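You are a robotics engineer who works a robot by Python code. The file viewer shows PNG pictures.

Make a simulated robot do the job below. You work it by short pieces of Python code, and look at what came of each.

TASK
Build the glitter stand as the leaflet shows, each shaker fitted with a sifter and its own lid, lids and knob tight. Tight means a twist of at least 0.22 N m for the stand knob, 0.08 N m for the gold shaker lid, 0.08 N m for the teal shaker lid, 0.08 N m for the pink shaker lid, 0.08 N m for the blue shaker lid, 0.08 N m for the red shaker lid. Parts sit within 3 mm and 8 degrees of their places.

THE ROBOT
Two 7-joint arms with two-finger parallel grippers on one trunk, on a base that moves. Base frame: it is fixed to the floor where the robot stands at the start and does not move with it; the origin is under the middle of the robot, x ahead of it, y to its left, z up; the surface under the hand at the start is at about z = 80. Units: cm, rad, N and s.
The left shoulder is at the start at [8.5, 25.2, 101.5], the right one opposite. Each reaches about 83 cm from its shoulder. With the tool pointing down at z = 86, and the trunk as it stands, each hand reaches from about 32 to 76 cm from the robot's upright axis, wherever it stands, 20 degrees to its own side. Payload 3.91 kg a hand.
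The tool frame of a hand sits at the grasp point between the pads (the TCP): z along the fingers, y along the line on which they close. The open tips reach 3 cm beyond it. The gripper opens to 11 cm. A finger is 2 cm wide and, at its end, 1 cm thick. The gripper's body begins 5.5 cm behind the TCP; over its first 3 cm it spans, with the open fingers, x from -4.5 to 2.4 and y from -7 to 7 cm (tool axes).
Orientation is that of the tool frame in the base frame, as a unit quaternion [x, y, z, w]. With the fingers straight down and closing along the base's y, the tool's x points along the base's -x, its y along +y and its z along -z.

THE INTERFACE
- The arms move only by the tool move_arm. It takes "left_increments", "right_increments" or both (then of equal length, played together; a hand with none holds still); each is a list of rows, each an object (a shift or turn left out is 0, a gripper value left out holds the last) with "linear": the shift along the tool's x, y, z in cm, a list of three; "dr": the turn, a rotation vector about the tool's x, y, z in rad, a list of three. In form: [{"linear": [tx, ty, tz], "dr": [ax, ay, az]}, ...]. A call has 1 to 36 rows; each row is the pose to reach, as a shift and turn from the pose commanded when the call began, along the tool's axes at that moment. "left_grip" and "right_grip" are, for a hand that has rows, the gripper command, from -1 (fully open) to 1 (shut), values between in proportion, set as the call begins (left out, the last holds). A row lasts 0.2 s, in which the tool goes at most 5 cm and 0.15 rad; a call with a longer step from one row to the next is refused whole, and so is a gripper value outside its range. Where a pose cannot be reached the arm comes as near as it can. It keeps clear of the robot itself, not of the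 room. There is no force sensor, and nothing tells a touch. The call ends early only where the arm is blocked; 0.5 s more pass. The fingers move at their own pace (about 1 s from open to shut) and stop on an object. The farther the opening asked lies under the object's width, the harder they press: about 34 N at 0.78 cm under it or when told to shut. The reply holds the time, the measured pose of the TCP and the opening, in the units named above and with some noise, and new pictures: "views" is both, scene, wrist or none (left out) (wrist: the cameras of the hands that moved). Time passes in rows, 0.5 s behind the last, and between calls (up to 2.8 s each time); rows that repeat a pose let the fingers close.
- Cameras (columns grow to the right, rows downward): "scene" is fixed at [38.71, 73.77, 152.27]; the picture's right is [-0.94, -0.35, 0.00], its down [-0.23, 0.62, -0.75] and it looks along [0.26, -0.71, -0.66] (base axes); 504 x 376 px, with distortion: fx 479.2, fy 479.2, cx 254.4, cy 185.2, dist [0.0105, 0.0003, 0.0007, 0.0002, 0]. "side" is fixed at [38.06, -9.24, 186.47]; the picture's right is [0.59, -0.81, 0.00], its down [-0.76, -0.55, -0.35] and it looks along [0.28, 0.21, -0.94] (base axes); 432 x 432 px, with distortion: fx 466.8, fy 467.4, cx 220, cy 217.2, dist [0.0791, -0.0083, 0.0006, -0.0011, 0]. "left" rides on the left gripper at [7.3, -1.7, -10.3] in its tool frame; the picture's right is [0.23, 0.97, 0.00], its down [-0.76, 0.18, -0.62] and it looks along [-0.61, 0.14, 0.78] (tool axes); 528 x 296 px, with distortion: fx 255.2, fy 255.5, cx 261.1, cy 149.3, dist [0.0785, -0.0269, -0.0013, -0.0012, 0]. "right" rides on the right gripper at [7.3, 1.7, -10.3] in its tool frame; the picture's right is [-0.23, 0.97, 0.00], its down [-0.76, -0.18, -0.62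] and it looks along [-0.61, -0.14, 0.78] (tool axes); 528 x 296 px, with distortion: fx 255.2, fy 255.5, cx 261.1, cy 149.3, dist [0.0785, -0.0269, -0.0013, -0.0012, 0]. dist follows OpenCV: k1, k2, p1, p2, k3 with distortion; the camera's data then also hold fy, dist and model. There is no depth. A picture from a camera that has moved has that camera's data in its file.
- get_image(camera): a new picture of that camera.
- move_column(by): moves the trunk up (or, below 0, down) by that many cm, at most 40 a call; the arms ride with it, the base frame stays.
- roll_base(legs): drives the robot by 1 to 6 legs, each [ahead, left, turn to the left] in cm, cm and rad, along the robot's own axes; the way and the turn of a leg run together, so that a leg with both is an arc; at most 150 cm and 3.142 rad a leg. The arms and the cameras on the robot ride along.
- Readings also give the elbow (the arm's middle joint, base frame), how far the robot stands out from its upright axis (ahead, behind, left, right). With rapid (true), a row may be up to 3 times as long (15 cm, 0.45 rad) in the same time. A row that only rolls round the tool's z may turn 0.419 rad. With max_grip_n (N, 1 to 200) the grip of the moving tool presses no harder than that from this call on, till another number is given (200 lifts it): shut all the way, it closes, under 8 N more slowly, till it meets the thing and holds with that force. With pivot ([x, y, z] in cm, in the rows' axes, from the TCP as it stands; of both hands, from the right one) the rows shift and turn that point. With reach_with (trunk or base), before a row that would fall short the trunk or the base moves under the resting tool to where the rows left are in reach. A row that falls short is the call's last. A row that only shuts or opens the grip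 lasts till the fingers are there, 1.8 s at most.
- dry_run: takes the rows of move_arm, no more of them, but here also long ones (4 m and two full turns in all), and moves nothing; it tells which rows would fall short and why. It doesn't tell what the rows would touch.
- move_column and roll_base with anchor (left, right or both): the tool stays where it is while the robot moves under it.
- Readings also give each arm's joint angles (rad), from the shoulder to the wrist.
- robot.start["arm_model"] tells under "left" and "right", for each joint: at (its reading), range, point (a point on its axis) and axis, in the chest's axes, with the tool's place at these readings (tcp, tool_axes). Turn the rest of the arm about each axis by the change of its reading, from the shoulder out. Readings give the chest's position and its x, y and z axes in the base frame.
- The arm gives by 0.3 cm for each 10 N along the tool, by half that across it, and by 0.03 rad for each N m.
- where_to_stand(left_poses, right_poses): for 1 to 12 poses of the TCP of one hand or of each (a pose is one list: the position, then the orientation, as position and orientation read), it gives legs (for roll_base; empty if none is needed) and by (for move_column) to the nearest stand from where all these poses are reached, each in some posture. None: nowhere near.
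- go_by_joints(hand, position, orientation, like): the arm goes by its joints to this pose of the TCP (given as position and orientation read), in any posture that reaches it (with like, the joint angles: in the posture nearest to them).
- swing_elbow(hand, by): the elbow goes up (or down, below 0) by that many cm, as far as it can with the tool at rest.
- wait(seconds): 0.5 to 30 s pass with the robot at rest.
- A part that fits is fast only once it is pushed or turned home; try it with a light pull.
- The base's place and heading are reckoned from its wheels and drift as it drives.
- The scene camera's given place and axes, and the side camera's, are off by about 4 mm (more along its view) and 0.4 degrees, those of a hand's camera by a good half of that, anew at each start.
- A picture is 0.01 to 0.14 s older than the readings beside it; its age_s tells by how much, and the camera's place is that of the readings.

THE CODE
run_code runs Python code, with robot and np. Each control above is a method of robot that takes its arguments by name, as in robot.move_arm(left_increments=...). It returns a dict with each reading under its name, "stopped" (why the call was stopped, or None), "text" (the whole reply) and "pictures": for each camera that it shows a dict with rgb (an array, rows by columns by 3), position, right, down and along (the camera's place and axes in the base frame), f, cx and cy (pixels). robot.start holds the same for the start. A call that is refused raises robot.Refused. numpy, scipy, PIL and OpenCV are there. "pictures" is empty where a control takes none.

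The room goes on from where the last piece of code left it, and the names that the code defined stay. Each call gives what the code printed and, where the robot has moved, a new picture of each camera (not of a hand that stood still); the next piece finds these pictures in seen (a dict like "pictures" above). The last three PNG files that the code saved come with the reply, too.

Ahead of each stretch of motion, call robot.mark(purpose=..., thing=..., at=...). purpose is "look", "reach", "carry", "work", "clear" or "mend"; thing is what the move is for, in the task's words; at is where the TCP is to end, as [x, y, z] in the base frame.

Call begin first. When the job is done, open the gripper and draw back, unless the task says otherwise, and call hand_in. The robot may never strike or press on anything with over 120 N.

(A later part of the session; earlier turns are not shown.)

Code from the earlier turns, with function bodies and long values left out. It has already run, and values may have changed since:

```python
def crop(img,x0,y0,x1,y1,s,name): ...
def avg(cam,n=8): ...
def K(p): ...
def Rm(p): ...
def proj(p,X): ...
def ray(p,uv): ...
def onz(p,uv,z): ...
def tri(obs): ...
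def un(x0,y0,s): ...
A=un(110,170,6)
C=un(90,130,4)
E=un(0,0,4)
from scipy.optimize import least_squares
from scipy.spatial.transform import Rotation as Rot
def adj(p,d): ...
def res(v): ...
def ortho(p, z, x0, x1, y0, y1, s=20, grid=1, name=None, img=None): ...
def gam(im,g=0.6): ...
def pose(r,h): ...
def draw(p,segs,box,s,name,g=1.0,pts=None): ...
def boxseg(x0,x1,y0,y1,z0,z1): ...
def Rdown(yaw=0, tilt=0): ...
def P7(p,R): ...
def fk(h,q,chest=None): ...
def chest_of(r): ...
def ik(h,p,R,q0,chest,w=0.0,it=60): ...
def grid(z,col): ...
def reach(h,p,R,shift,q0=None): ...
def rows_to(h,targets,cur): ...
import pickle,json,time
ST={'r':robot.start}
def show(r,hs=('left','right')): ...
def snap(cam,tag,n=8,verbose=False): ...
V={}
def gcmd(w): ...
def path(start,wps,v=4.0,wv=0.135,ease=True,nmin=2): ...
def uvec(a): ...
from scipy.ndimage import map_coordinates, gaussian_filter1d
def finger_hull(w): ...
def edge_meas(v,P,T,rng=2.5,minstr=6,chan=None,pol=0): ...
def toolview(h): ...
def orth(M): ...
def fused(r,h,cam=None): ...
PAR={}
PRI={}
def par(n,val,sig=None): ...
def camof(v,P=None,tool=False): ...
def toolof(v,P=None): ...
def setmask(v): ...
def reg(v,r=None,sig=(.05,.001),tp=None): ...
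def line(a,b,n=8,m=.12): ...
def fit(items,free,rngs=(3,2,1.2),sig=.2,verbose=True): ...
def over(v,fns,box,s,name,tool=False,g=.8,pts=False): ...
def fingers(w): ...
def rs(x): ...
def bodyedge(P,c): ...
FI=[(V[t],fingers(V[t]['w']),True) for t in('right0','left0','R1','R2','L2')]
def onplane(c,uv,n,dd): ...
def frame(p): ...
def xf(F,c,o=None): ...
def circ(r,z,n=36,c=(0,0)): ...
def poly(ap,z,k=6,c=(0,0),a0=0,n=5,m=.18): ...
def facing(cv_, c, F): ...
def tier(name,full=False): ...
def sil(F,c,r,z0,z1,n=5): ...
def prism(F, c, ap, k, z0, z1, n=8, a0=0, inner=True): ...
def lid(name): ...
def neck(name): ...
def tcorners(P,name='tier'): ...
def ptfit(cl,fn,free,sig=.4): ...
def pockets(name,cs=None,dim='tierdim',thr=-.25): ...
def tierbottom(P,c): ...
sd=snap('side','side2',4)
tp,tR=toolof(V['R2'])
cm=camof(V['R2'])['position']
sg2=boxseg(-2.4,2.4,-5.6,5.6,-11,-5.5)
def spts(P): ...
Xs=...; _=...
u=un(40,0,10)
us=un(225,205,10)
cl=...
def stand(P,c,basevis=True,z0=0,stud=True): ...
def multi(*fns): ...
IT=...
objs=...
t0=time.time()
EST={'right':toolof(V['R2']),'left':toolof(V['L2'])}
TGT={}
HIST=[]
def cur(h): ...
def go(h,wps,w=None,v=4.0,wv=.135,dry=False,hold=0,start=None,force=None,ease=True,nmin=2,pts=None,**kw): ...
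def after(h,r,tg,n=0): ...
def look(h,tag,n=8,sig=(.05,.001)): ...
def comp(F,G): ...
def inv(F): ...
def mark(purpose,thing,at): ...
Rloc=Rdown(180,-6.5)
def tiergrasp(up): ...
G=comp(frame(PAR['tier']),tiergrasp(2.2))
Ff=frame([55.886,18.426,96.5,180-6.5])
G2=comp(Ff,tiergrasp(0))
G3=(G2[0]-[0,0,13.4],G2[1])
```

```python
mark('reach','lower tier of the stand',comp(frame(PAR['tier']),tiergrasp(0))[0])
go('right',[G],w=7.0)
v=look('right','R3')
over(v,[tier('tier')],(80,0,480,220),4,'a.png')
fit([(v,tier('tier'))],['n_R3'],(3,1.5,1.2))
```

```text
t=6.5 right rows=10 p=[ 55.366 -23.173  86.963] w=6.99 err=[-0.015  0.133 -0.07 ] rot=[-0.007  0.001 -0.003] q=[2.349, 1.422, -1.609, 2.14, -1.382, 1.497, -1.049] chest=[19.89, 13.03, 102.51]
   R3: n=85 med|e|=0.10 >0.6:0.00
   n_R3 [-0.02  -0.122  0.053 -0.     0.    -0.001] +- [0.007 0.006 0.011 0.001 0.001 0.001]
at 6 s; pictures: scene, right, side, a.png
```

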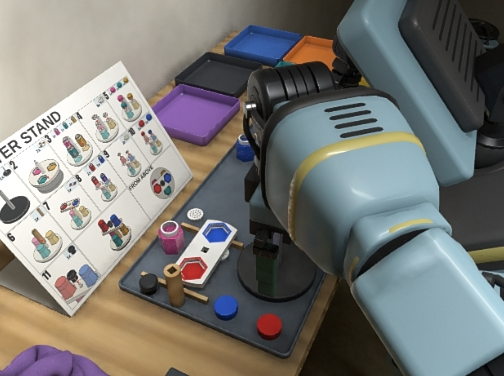

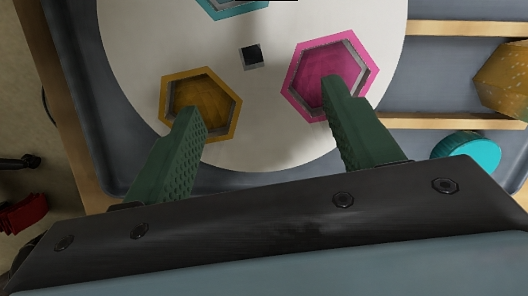

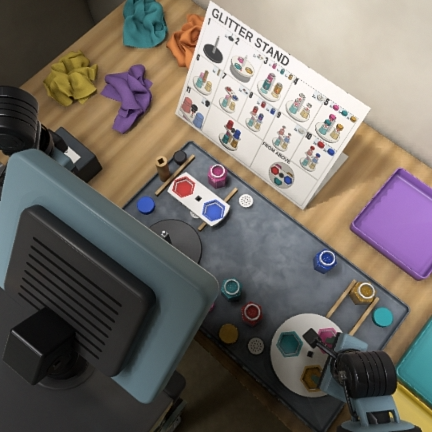

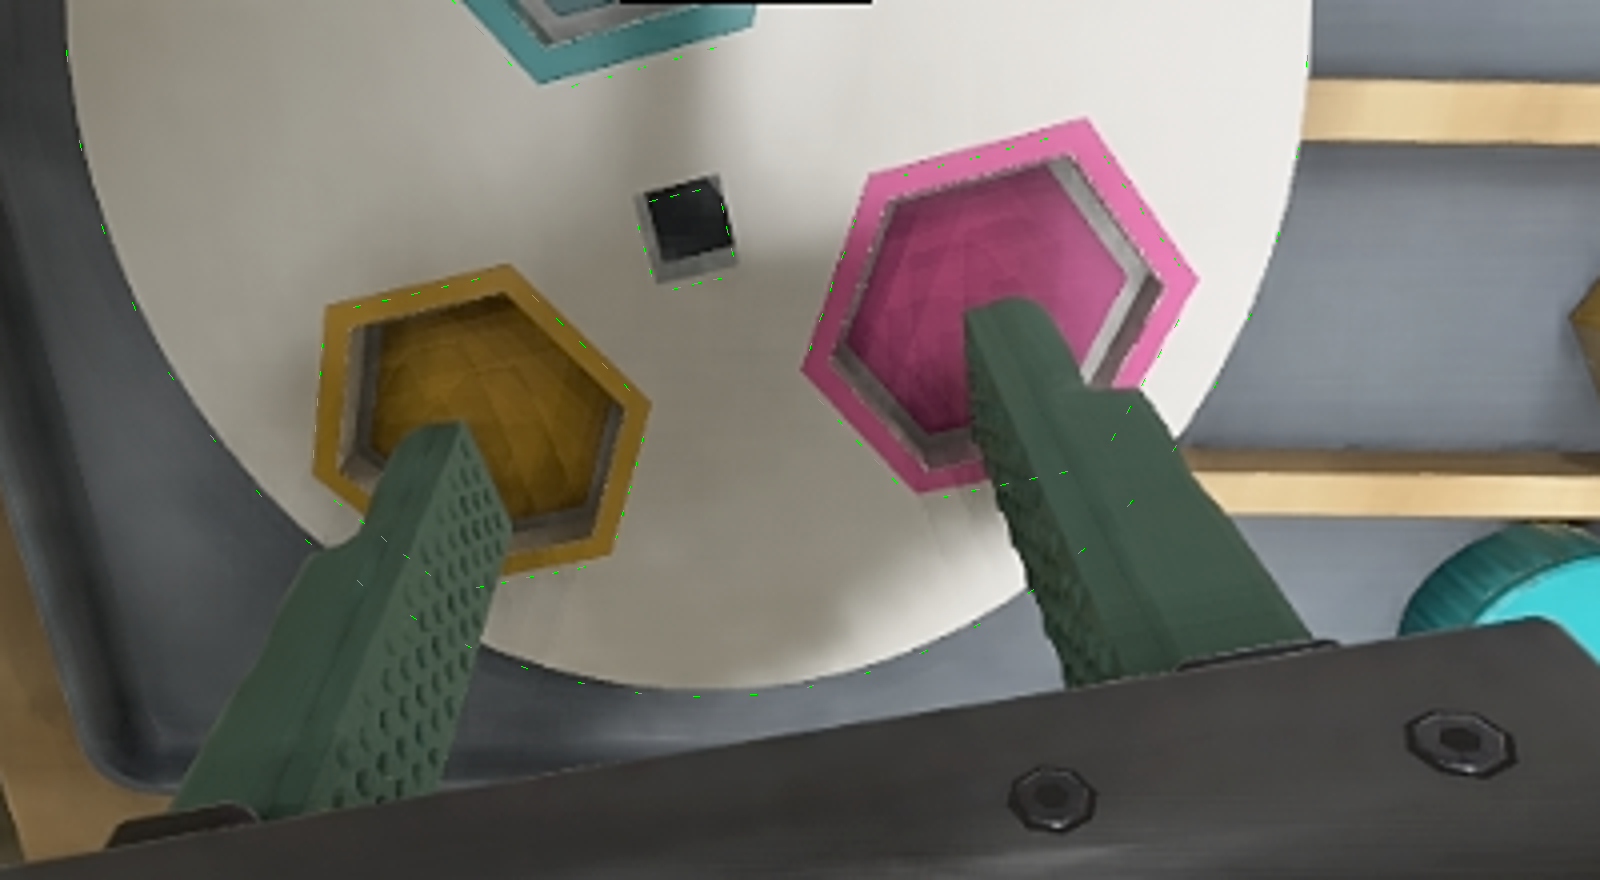

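```python
IT.append((V['R3'],tier('tier'))); FI.append((V['R3'],fingers(6.99),True))
fit([IT[0],IT[1],IT[2],IT[-1]]+[f for f in FI if f[0]['cam']=='right'],['tier','tierdim','he_right','n_R2','n_R3','n_R1'],(1.2,))
EST['right']=toolof(V['R3'])
G=comp(frame(PAR['tier']),tiergrasp(0)); print(G[0],EST['right'][0])
go('right',[G],v=1.2)
go('right',[G],start=G,w=0,force=25,nmin=1,ease=False)
v=look('right','R4')
par('tierh',PAR['tier'],[1,1,1,5,5,5])
fit([(v,tier('tierh'))],['tierh'],(3,1.5,1.2))
crop(v['rgb'],100,0,440,220,4,'a.png')
```

```text
R2: n=135 med|e|=0.08 >0.6:0.00
   R1: n=275 med|e|=0.11 >0.6:0.01
   right0: n=283 med|e|=0.10 >0.6:0.04
   R3: n=85 med|e|=0.08 >0.6:0.00
   right0: n=49 med|e|=0.09 >0.6:0.00
   R1: n=50 med|e|=0.08 >0.6:0.00
   R2: n=50 med|e|=0.11 >0.6:0.04
   R3: n=52 med|e|=0.22 >0.6:0.06
   tier [ 55.203 -20.264  82.722 101.425   4.665  -4.721] +- [0.018 0.013 0.034 0.059 0.098 0.088]
   tierdim [8.383 4.794 2.549 0.631] +- [0.013 0.007 0.004 0.006]
   he_right [-0.138  0.243  0.132 -0.002  0.001 -0.001] +- [0.005 0.008 0.008 0.    0.    0.   ]
   n_R2 [ 0.039  0.007 -0.019  0.    -0.     0.   ] +- [0.02  0.016 0.025 0.001 0.001 0.001]
   n_R3 [-0.014 -0.113  0.049 -0.     0.    -0.   ] +- [0.019 0.013 0.024 0.001 0.001 0.001]
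   n_R1 [-0.068  0.008  0.015 -0.     0.001 -0.001] +- [0.033 0.031 0.03  0.001 0.001 0.001]
[ 55.563 -23.126  84.844] [ 55.353 -23.287  87.013]
t=7.7 right rows=4 p=[ 55.697 -22.939  85.011] w=6.99 err=[0.134 0.188 0.166] rot=[ 0.002 -0.005 -0.004] q=[2.302, 1.422, -1.628, 2.142, -1.417, 1.436, -1.059] chest=[19.89, 13.02, 102.51]
t=9.2 right rows=1 p=[ 55.687 -22.937  85.01 ] w=4.5 err=[0.124 0.189 0.165] rot=[ 0.003 -0.004 -0.003] q=[2.302, 1.422, -1.628, 2.142, -1.417, 1.436, -1.059] chest=[19.89, 13.02, 102.51]
   R4: n=77 med|e|=0.08 >0.6:0.00
   tierh [ 55.357 -20.1    82.819 101.28    4.819  -4.808] +- [0.005 0.004 0.01  0.062 0.215 0.092]
at 9 s; pictures: scene, right, side, a.png
```

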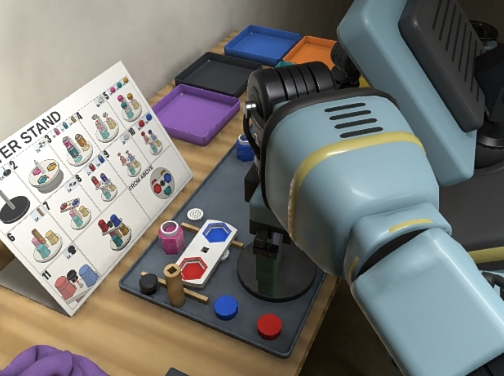

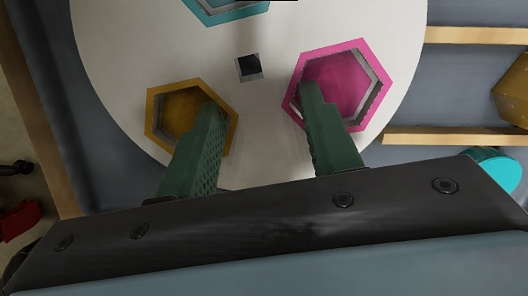

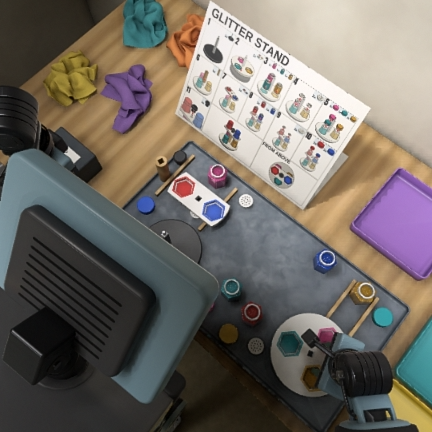

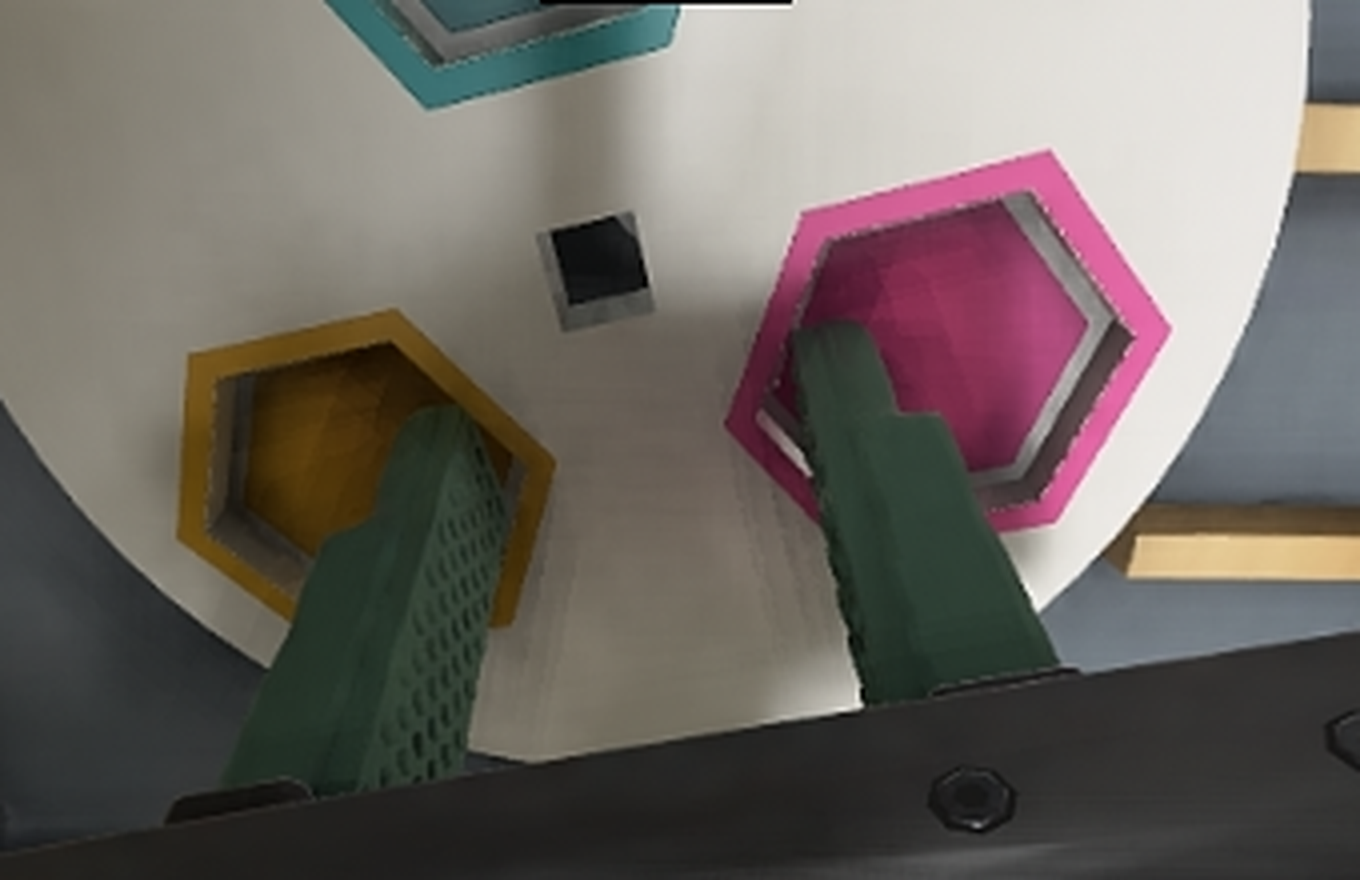

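```python
H0=comp(inv(toolof(V['R4'])),frame(PAR['tierh']))
def desc(F): 
    e=Rot.from_matrix(F[1]); yaw=np.degrees(np.arctan2(F[1][1,0],F[1][0,0])); n=F[1][:,2]
    return f"p={F[0]} yaw={yaw:.2f} normal={n}"
def topar(F):
    n=F[1][:,2]; ax=np.cross([0,0,1],n); s=np.linalg.norm(ax); rv=ax/max(s,1e-9)*np.arctan2(s,n[2])
    Rz=Rot.from_rotvec(-rv).as_matrix()@F[1]
    return np.array([*F[0],np.degrees(np.arctan2(Rz[1,0],Rz[0,0])),*np.degrees(rv[:2])])
print(desc(H0))
mark('carry','lower tier of the stand',G3[0])
T1=comp(frame([55.3,-20.0,88.5,103]),inv(H0))
go('right',[(G[0]+[0,0,1.5],G[1],1.0),(T1[0],T1[1],2.0)],start=G)
v=look('right','R5')
PAR['tierh']=topar(comp(toolof(v),H0)); PRI['tierh']=(PAR['tierh'].copy(),PRI['tierh'][1])
fit([(v,tier('tierh'))],['tierh'],(3,1.5,1.2))
H1=comp(inv(toolof(v)),frame(PAR['tierh'])); print(desc(H1))
```

```text
p=[ 2.411 -0.002  2.674] yaw=-0.02 normal=[ 0.112  0.003 -0.994]
t=10.8 right rows=6 p=[ 56.006 -22.561  91.032] w=4.5 err=[0.105 0.067 0.146] rot=[-0.001 -0.002 -0.005] q=[2.386, 1.312, -1.55, 2.068, -1.325, 1.676, -1.011] chest=[19.83, 13.07, 102.89]
   R5: n=76 med|e|=0.11 >0.6:0.00
   tierh [ 55.426 -19.932  88.63  102.701  -0.242  -0.133] +- [0.006 0.005 0.009 0.07  0.21  0.098]
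p=[2.41  0.001 2.685] yaw=0.00 normal=[ 0.115  0.003 -0.993]
at 11 s; pictures: scene, right, side
```

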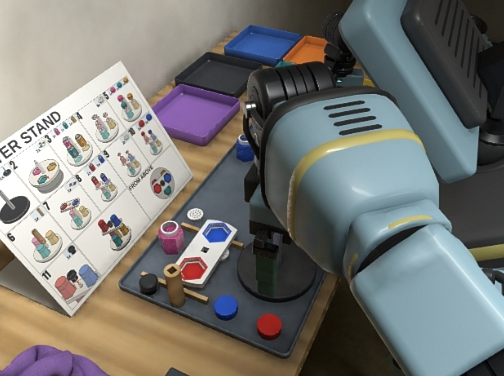

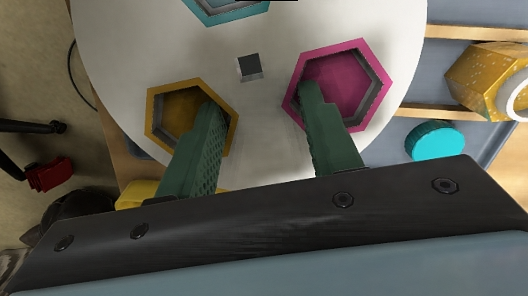

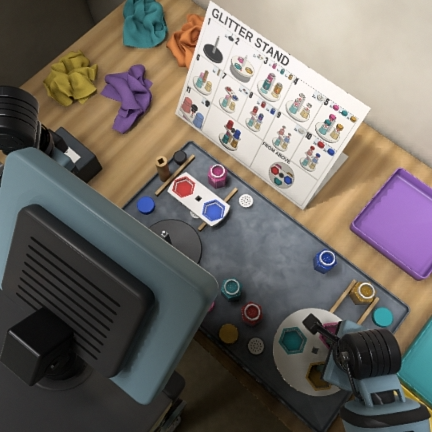

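```python
SX,SY=PAR['stand'][:2]; YAW=180+PAR['stand'][3]
def tool_for(F,H): return comp(F,inv(H))
wps=[tool_for(frame([55.6,-9,95,125]),H1),tool_for(frame([55.8,6,97.4,155]),H1),tool_for(frame([SX,SY,96.5,YAW]),H1)]
go('right',wps,v=3.5)
v=look('right','R6'); vl=look('left','L6')
PAR['tierh']=topar(comp(toolof(v),H1)); PRI['tierh']=(PAR['tierh'].copy(),PRI['tierh'][1])
fit([(v,tier('tierh'))],['tierh'],(2,1.2))
H2=comp(inv(toolof(v)),frame(PAR['tierh'])); print(desc(H2))
def studtop(P,c):
    F=frame(P['stand']); Rb,hw,H,rs_,Hs=P['standdim']
    return [xf(F,circ(rs_,Hs,16)),xf(F,poly(hw,H,4))]
over(v,[studtop],(225,42,275,92),20,'a.png')
over(vl,[stand,tier('tierh')],(0,0,260,170),5,'b.png')
```

```text
t=14.1 right rows=14 p=[58.262 18.006 99.157] w=4.5 err=[-0.308 -0.102  0.267] rot=[ 0.013 -0.005  0.005] q=[2.487, 0.082, -1.457, 1.47, -1.162, 1.721, -1.587] chest=[19.83, 13.02, 102.64]
   R6: n=77 med|e|=0.10 >0.6:0.00
   tierh [ 55.589  18.337  96.728 173.729   0.669  -0.8  ] +- [0.004 0.006 0.01  0.065 0.112 0.203]
p=[ 2.405 -0.003  2.714] yaw=0.01 normal=[ 0.124  0.003 -0.992]
at 14 s; pictures: scene, right, side, a.png, b.png
```

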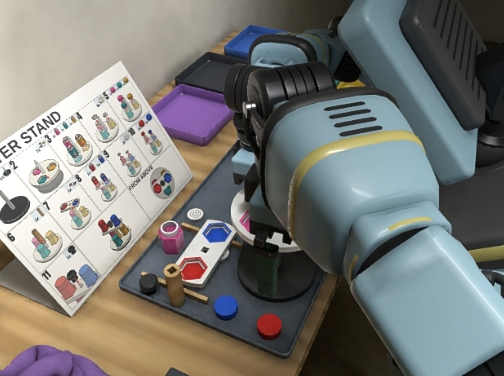

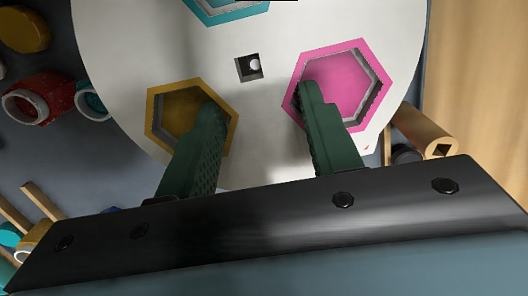

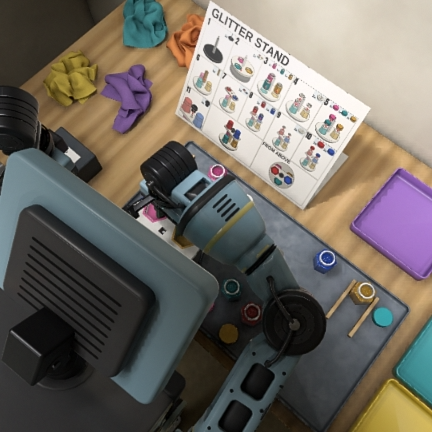

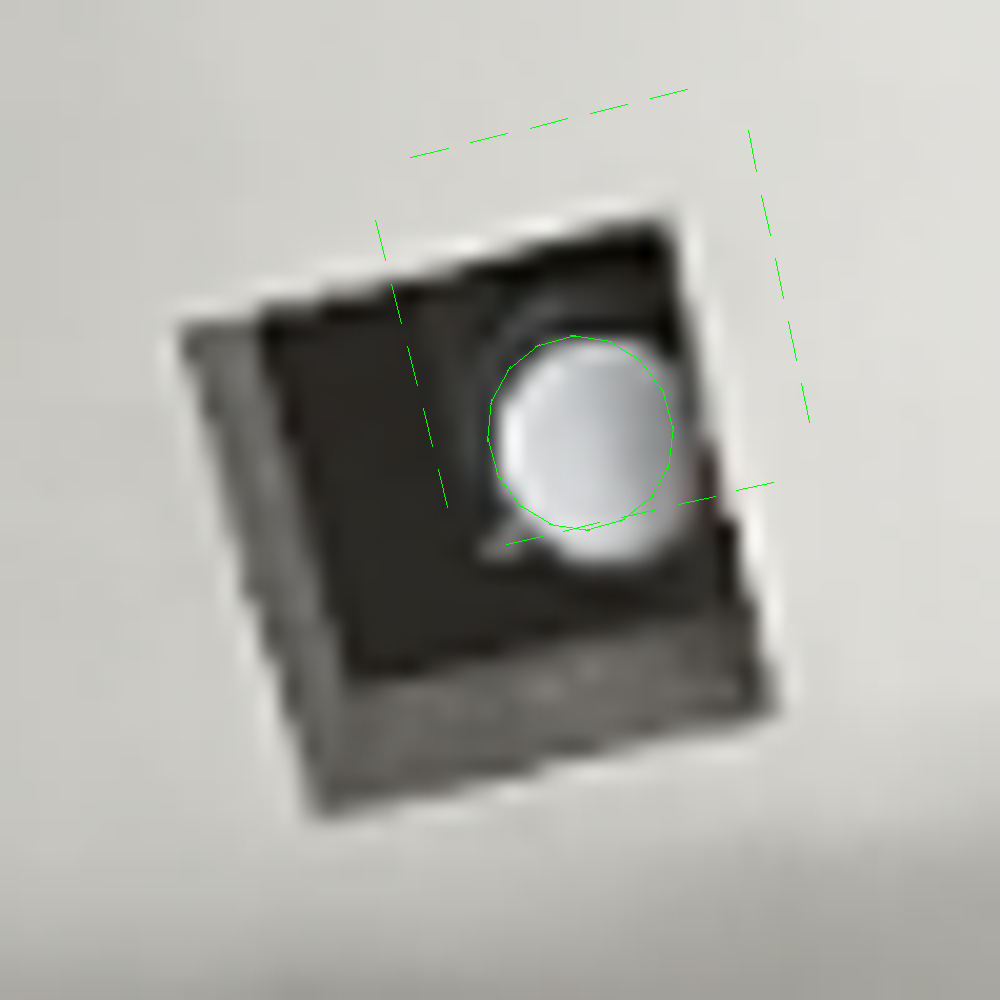

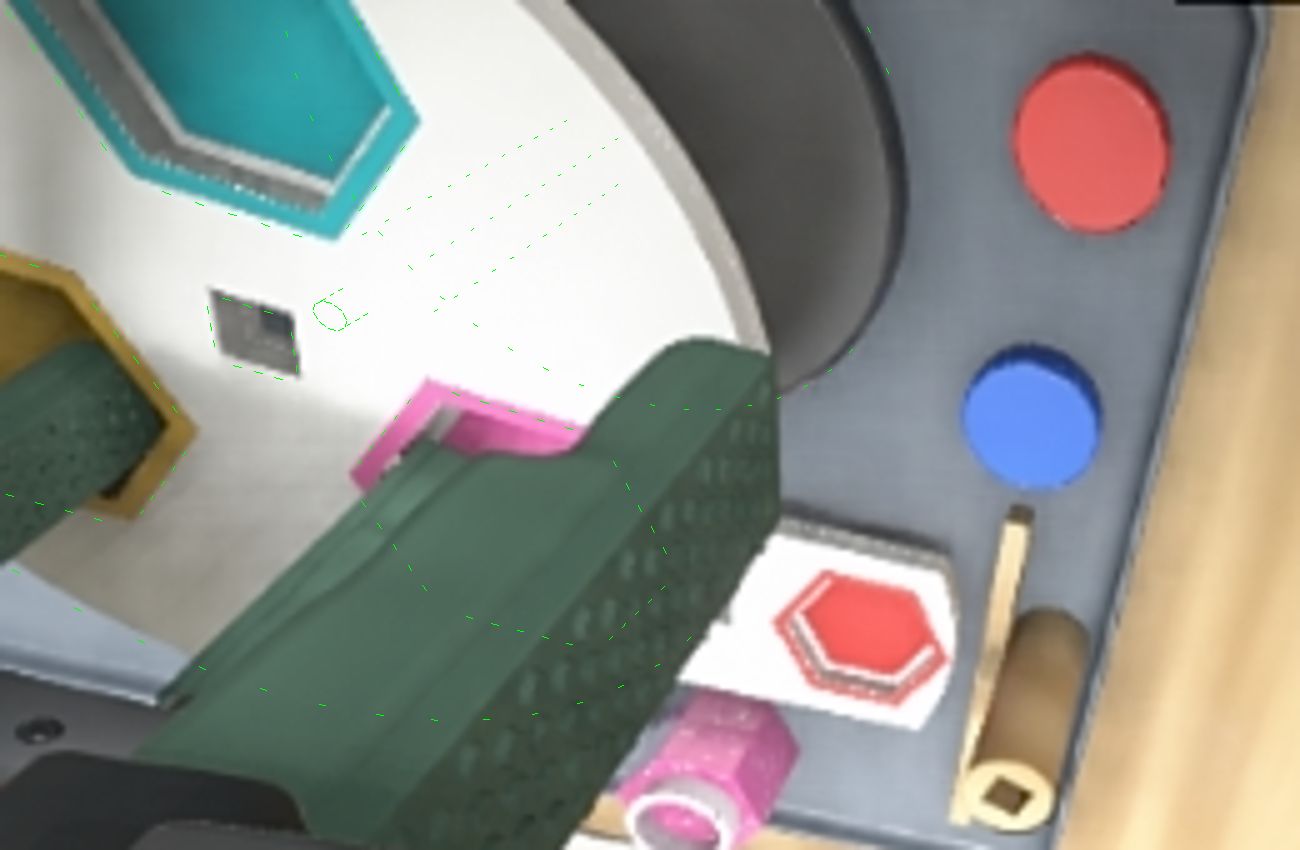

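```python
def blobfit(v,uv0,r=4.8,rng=2):
    # circle fit in the picture
    img=v['f32'].mean(2); c=np.array(uv0,float)
    for it in range(3):
        a=np.linspace(0,2*np.pi,32,endpoint=False); n=np.c_[np.cos(a),np.sin(a)]; ss=np.arange(r-rng,r+rng,.1)
        G=c+ss[None,:,None]*n[:,None,:]; pf=map_coordinates(img,[G[...,1],G[...,0]],order=1); g=-gaussian_filter1d(pf,3,axis=1,order=1)
        rr=ss[g.argmax(1)]; w=g.max(1); w=w>w.max()*.3; pts=(c+rr[:,None]*n)[w]
        s=least_squares(lambda x:np.linalg.norm(pts-x[:2],axis=1)-x[2],[*c,r],loss='soft_l1',f_scale=.2); c=s.x[:2]; r=s.x[2]
    return c,r
c_,r_=blobfit(v,un(225,42,20)(597,445)); ZS=PAR['stand'][2]+PAR['standdim'][4]
S_=onz(camof(v),c_,ZS)[0]; print(c_,r_,S_,PAR['stand'])
T=tool_for(frame([S_[0],S_[1],94.95,YAW]),H2)
go('right',[(T[0]+[0,0,1.2],T[1]),T],v=.7)
v=look('right','R7'); vl=look('left','L7')
PAR['tierh']=topar(comp(toolof(v),H2)); PRI['tierh']=(PAR['tierh'].copy(),PRI['tierh'][1])
fit([(v,tier('tierh'))],['tierh'],(2,1.2))
H3=comp(inv(toolof(v)),frame(PAR['tierh'])); print(desc(H3))
over(v,[studtop],(225,42,275,92),20,'a.png')
over(vl,[stand,tier('tierh')],(0,0,260,170),5,'b.png')
```

```text
[254.864  63.938] 5.489621256666876 [55.949 18.485 94.71 ] [55.886 18.426 81.913 -6.551]
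t=16.0 right rows=5 p=[58.666 18.293 97.199] w=4.5 err=[ 0.012  0.124 -0.146] rot=[-0.01   0.006 -0.001] q=[2.457, 0.068, -1.48, 1.454, -1.175, 1.719, -1.592] chest=[19.83, 13.03, 102.64]
   R7: n=76 med|e|=0.09 >0.6:0.00
   tierh [ 55.947  18.588  94.818 173.429  -0.55    0.37 ] +- [0.004 0.006 0.01  0.065 0.112 0.206]
p=[ 2.404 -0.002  2.714] yaw=-0.01 normal=[ 0.124  0.003 -0.992]
at 16 s; pictures: scene, right, side, a.png, b.png
```

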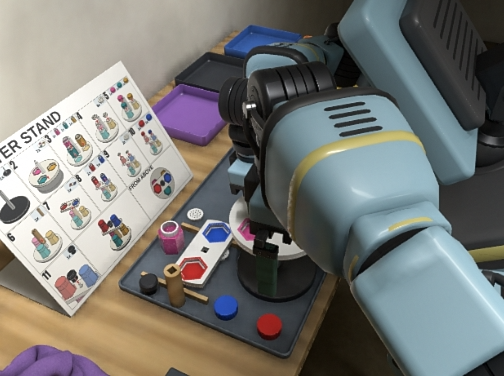

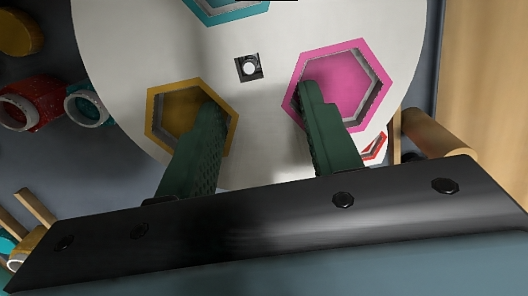

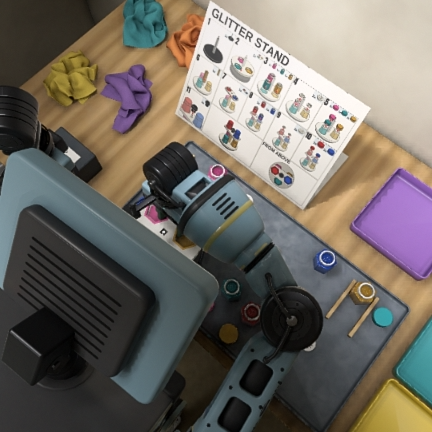

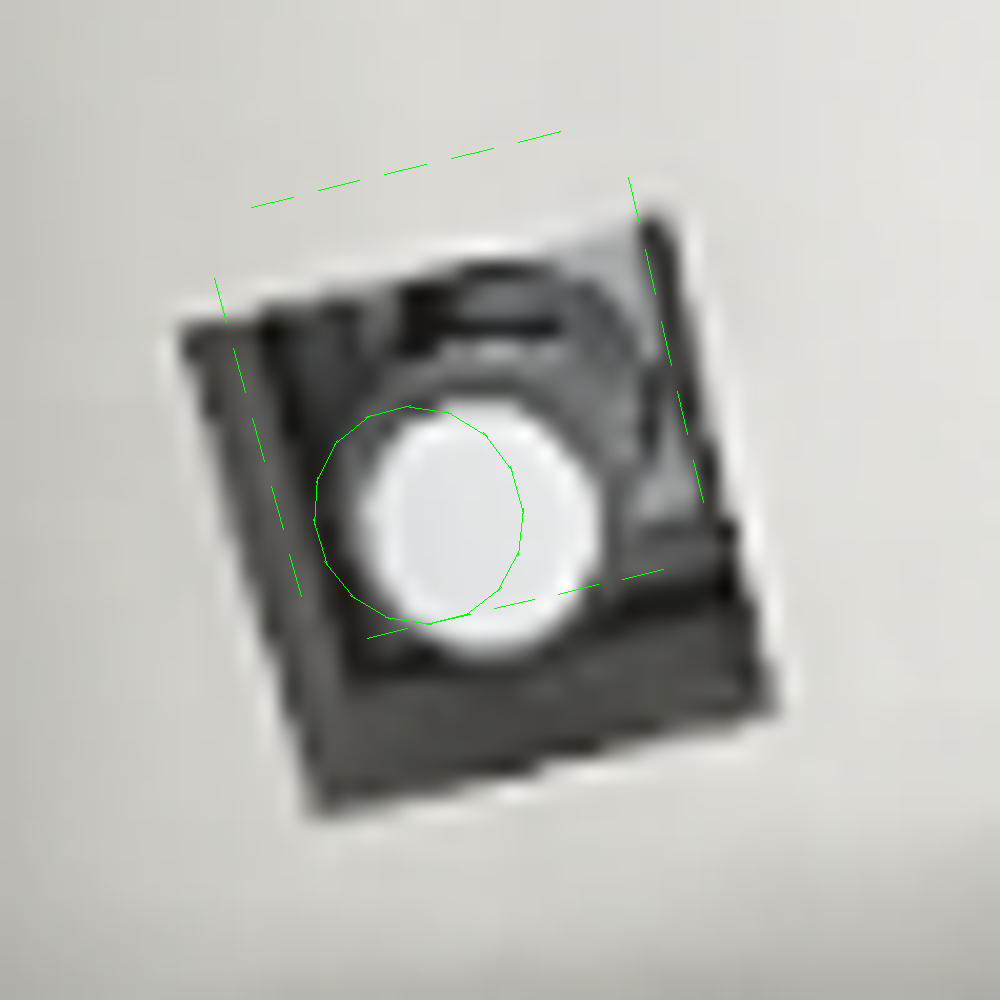

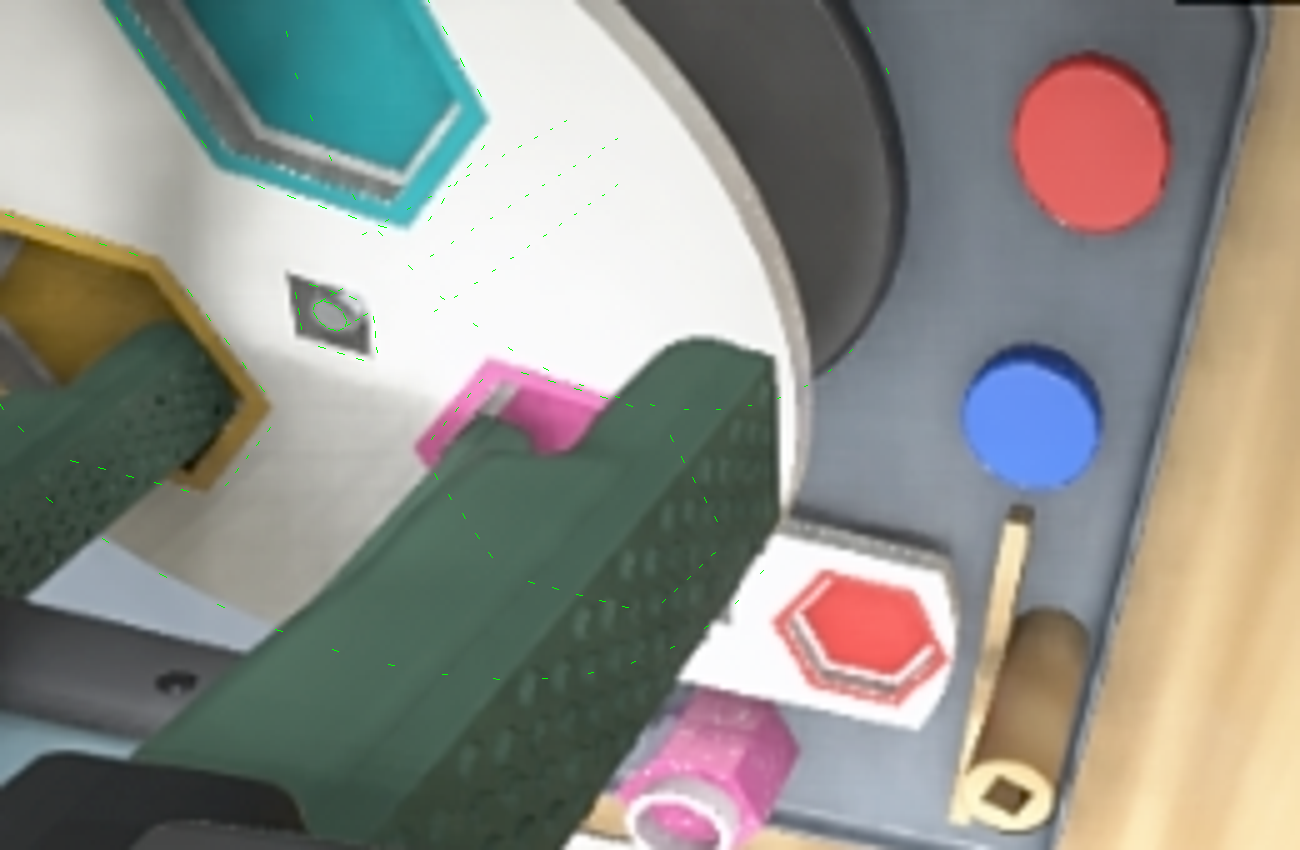

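```python
c_,r_=blobfit(v,un(225,42,20)(484,528),6); S_=onz(camof(v),c_,ZS)[0]; dxy=S_[:2]-PAR['tierh'][:2]; print(c_,r_,dxy)
st=TGT['right']
Tn=(st[0]+[dxy[0]*.7,dxy[1]*.7,-.1],st[1])
go('right',[Tn,(Tn[0]-[0,0,1.7],Tn[1])],start=st,v=.35)
v=look('right','R8'); vl=look('left','L8')
PAR['tierh']=topar(comp(toolof(v),H3)); PRI['tierh']=(PAR['tierh'].copy(),PRI['tierh'][1])
fit([(v,tier('tierh'))],['tierh'],(2,1.2))
H4=comp(inv(toolof(v)),frame(PAR['tierh'])); print(desc(H4))
over(v,[studtop],(225,42,275,102),16,'a.png')
over(vl,[stand,tier('tierh')],(0,0,260,170),5,'b.png')
```

```text
[248.543  67.797] 5.9568578229296545 [ 0.012 -0.019]
t=17.6 right rows=7 p=[58.74  18.278 95.365] w=4.5 err=[ 0.077  0.121 -0.179] rot=[-0.009  0.007 -0.001] q=[2.429, 0.073, -1.496, 1.475, -1.199, 1.693, -1.587] chest=[19.82, 13.03, 102.64]
   R8: n=75 med|e|=0.09 >0.6:0.03
   tierh [ 56.018  18.574  92.989 173.407  -0.509   0.42 ] +- [0.004 0.006 0.01  0.066 0.116 0.204]
p=[ 2.405 -0.003  2.713] yaw=-0.01 normal=[ 0.124  0.003 -0.992]
at 18 s; pictures: scene, right, side, a.png, b.png
```

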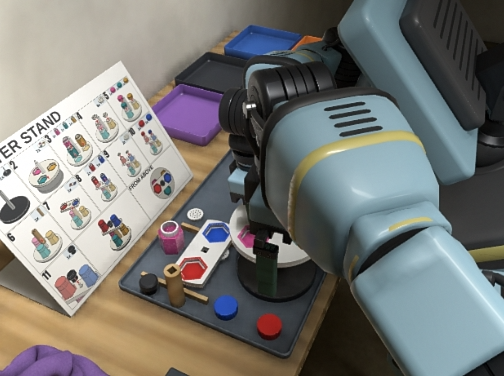

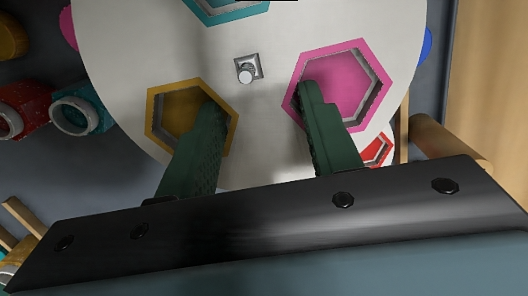

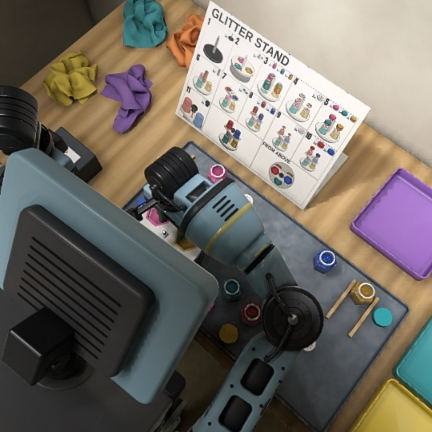

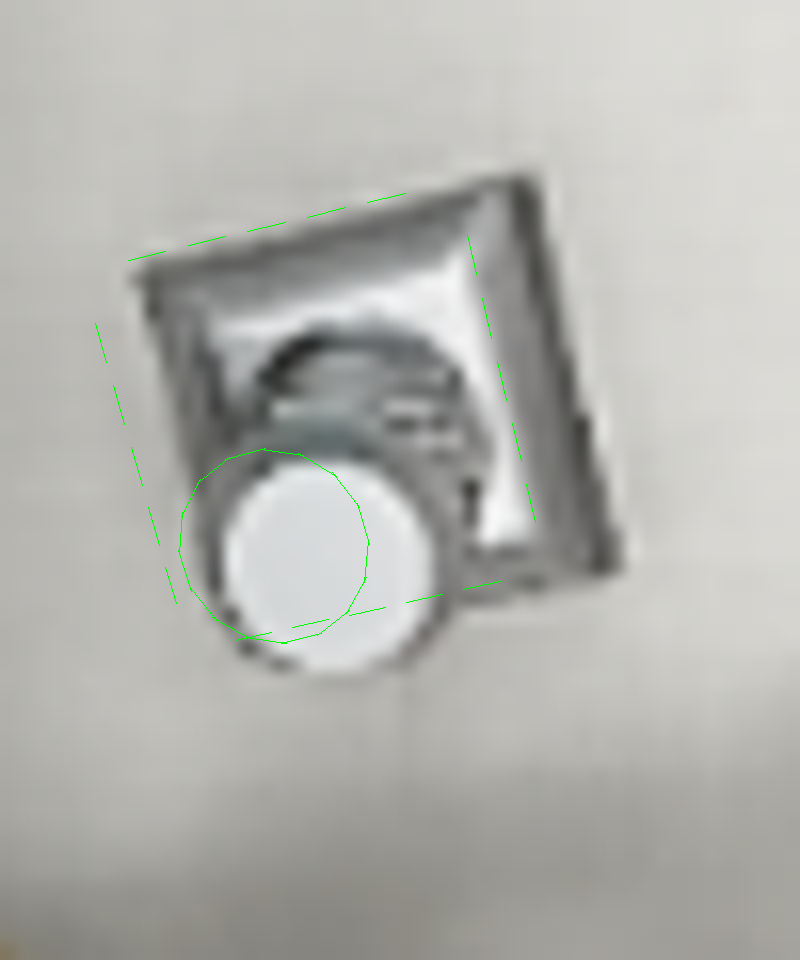

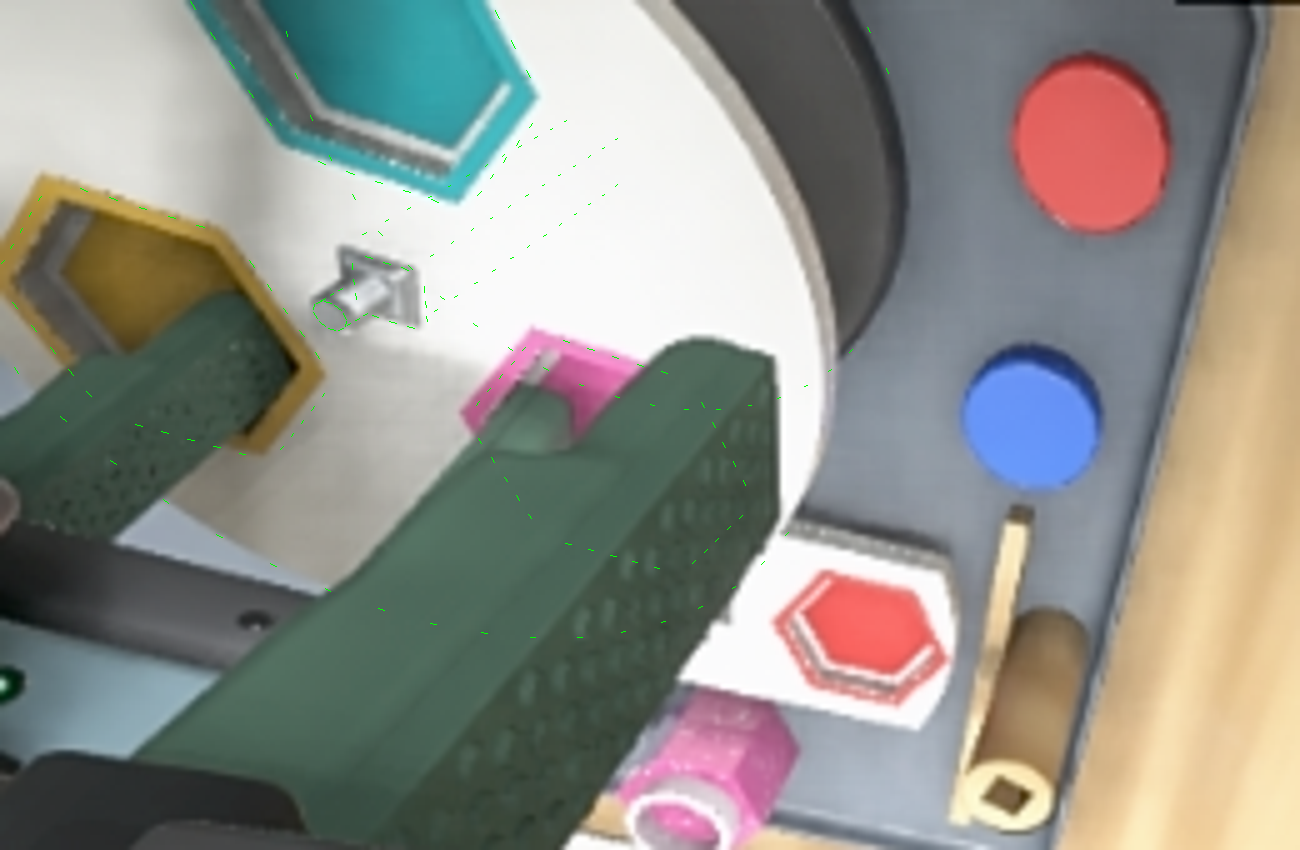

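```python
CM={'right':(TGT['right'][0]+[-.0,.02,-.12],Rot.from_rotvec([-.008,.004,0]).as_matrix()@TGT['right'][1]),'left':(EST['left'][0],Rdown())}
def go(h,wps,w=None,v=4.0,wv=.135,dry=False,hold=0,force=None,ease=True,nmin=2,pts=None,free=False,**kw):
    st=CM[h]
    if pts is None: pts=path(st,wps,v,wv,ease,nmin)
    pts=list(pts)+[pts[-1]]*hold
    rows=rows_to(h,pts,st)
    if dry:
        t=robot.dry_run(**{h+'_increments':rows})['text']; print(len(rows),'rows:',t); return t
    a={h+'_increments':rows}
    if w is not None: a[h+'_grip']=gcmd(w)
    if force is not None: a['max_grip_n']=force
    r=robot.move_arm(**a,**kw); ST['r']=r; after(h,r,pts[-1],len(rows))
    CM[h]=(np.array(pts[-1][0]),pts[-1][1])
    e=np.linalg.norm(EST[h][0]-CM[h][0])
    if r['stopped'] or e>.7: print('  !!! off target',e)
    return r
def grip(h,w,force=None): return go(h,None,w=w,force=force,pts=[CM[h]])
def up(F,dz): return (F[0]+np.array([0,0,dz]),F[1])
dz=PAR['tierh'][2]-(PAR['stand'][2]+1.2); print(dz)
go('right',[up(CM['right'],-dz+.8)+(1.3,),up(CM['right'],-dz+.02)+(.4,)])
v=look('right','R9'); vl=look('left','L9')
PAR['tierh']=topar(comp(toolof(v),H4)); PRI['tierh']=(PAR['tierh'].copy(),PRI['tierh'][1])
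fit([(v,tier('tierh'))],['tierh'],(2,1.2))
H5=comp(inv(toolof(v)),frame(PAR['tierh'])); print(desc(H5))
over(vl,[stand,tier('tierh')],(0,0,260,170),5,'b.png')
```

```text
9.875714014787349
t=19.9 right rows=11 p=[58.732 18.11  85.75 ] w=4.5 err=[ 0.069 -0.066  0.181] rot=[ 0.009 -0.001 -0.   ] q=[2.286, 0.094, -1.609, 1.559, -1.335, 1.539, -1.571] chest=[19.82, 12.95, 102.83]
   R9: n=64 med|e|=0.10 >0.6:0.00
   tierh [ 56.022  18.432  83.356 173.402   0.115   0.027] +- [0.005 0.007 0.01  0.069 0.121 0.207]
p=[ 2.403 -0.     2.721] yaw=0.04 normal=[ 0.126  0.003 -0.992]
at 20 s; pictures: scene, right, side, b.png
```

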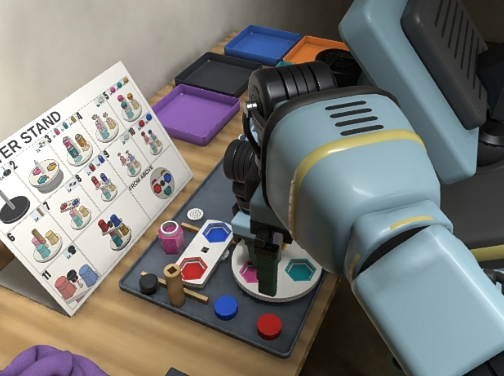

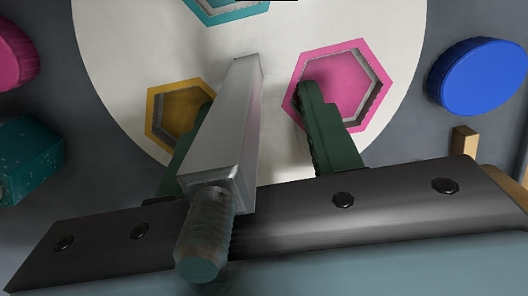

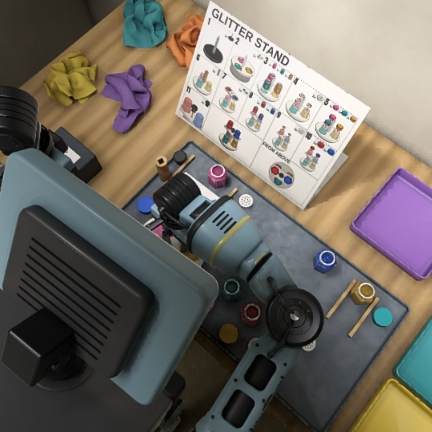

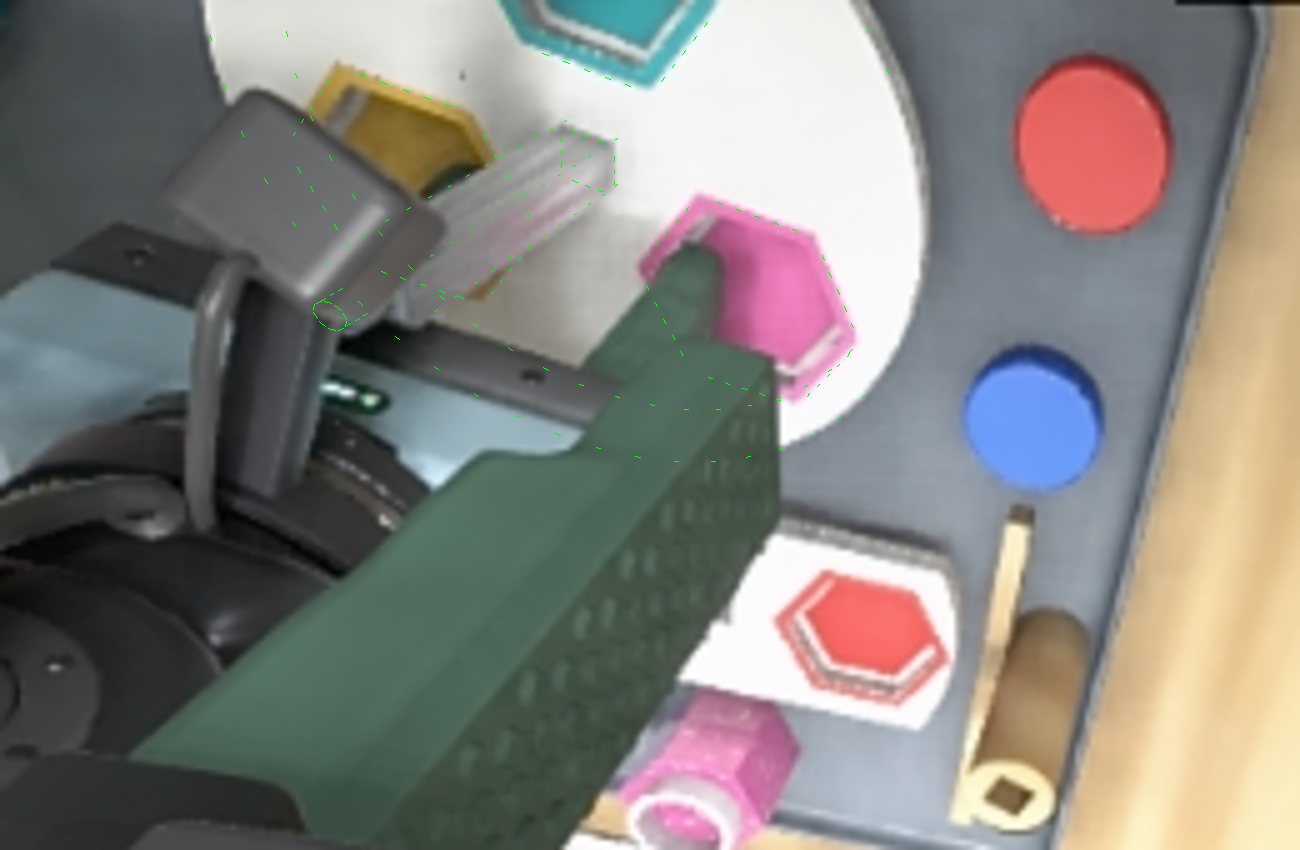

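```python
F=frame(PAR['tierh']); c=camof(v)
crop(gam(v['rgb'],.6),150,140,290,296,7,'a.png')
for hh in (10.2,10.3,10.4,11.5,11.6,11.7): print(hh,proj(c,F[0]+F[1][:,2]*hh))
sd=snap('side','side9',4); crop(gam(sd['rgb'],.7),260,290,400,432,8,'b.png')
```

```text
10.2 [[210.211 211.566]]
10.3 [[209.058 215.763]]
10.4 [[207.858 220.13 ]]
11.5 [[190.316 283.445]]
11.6 [[188.185 291.092]]
11.7 [[185.933 299.17 ]]
at 20 s; pictures: a.png, b.png
```

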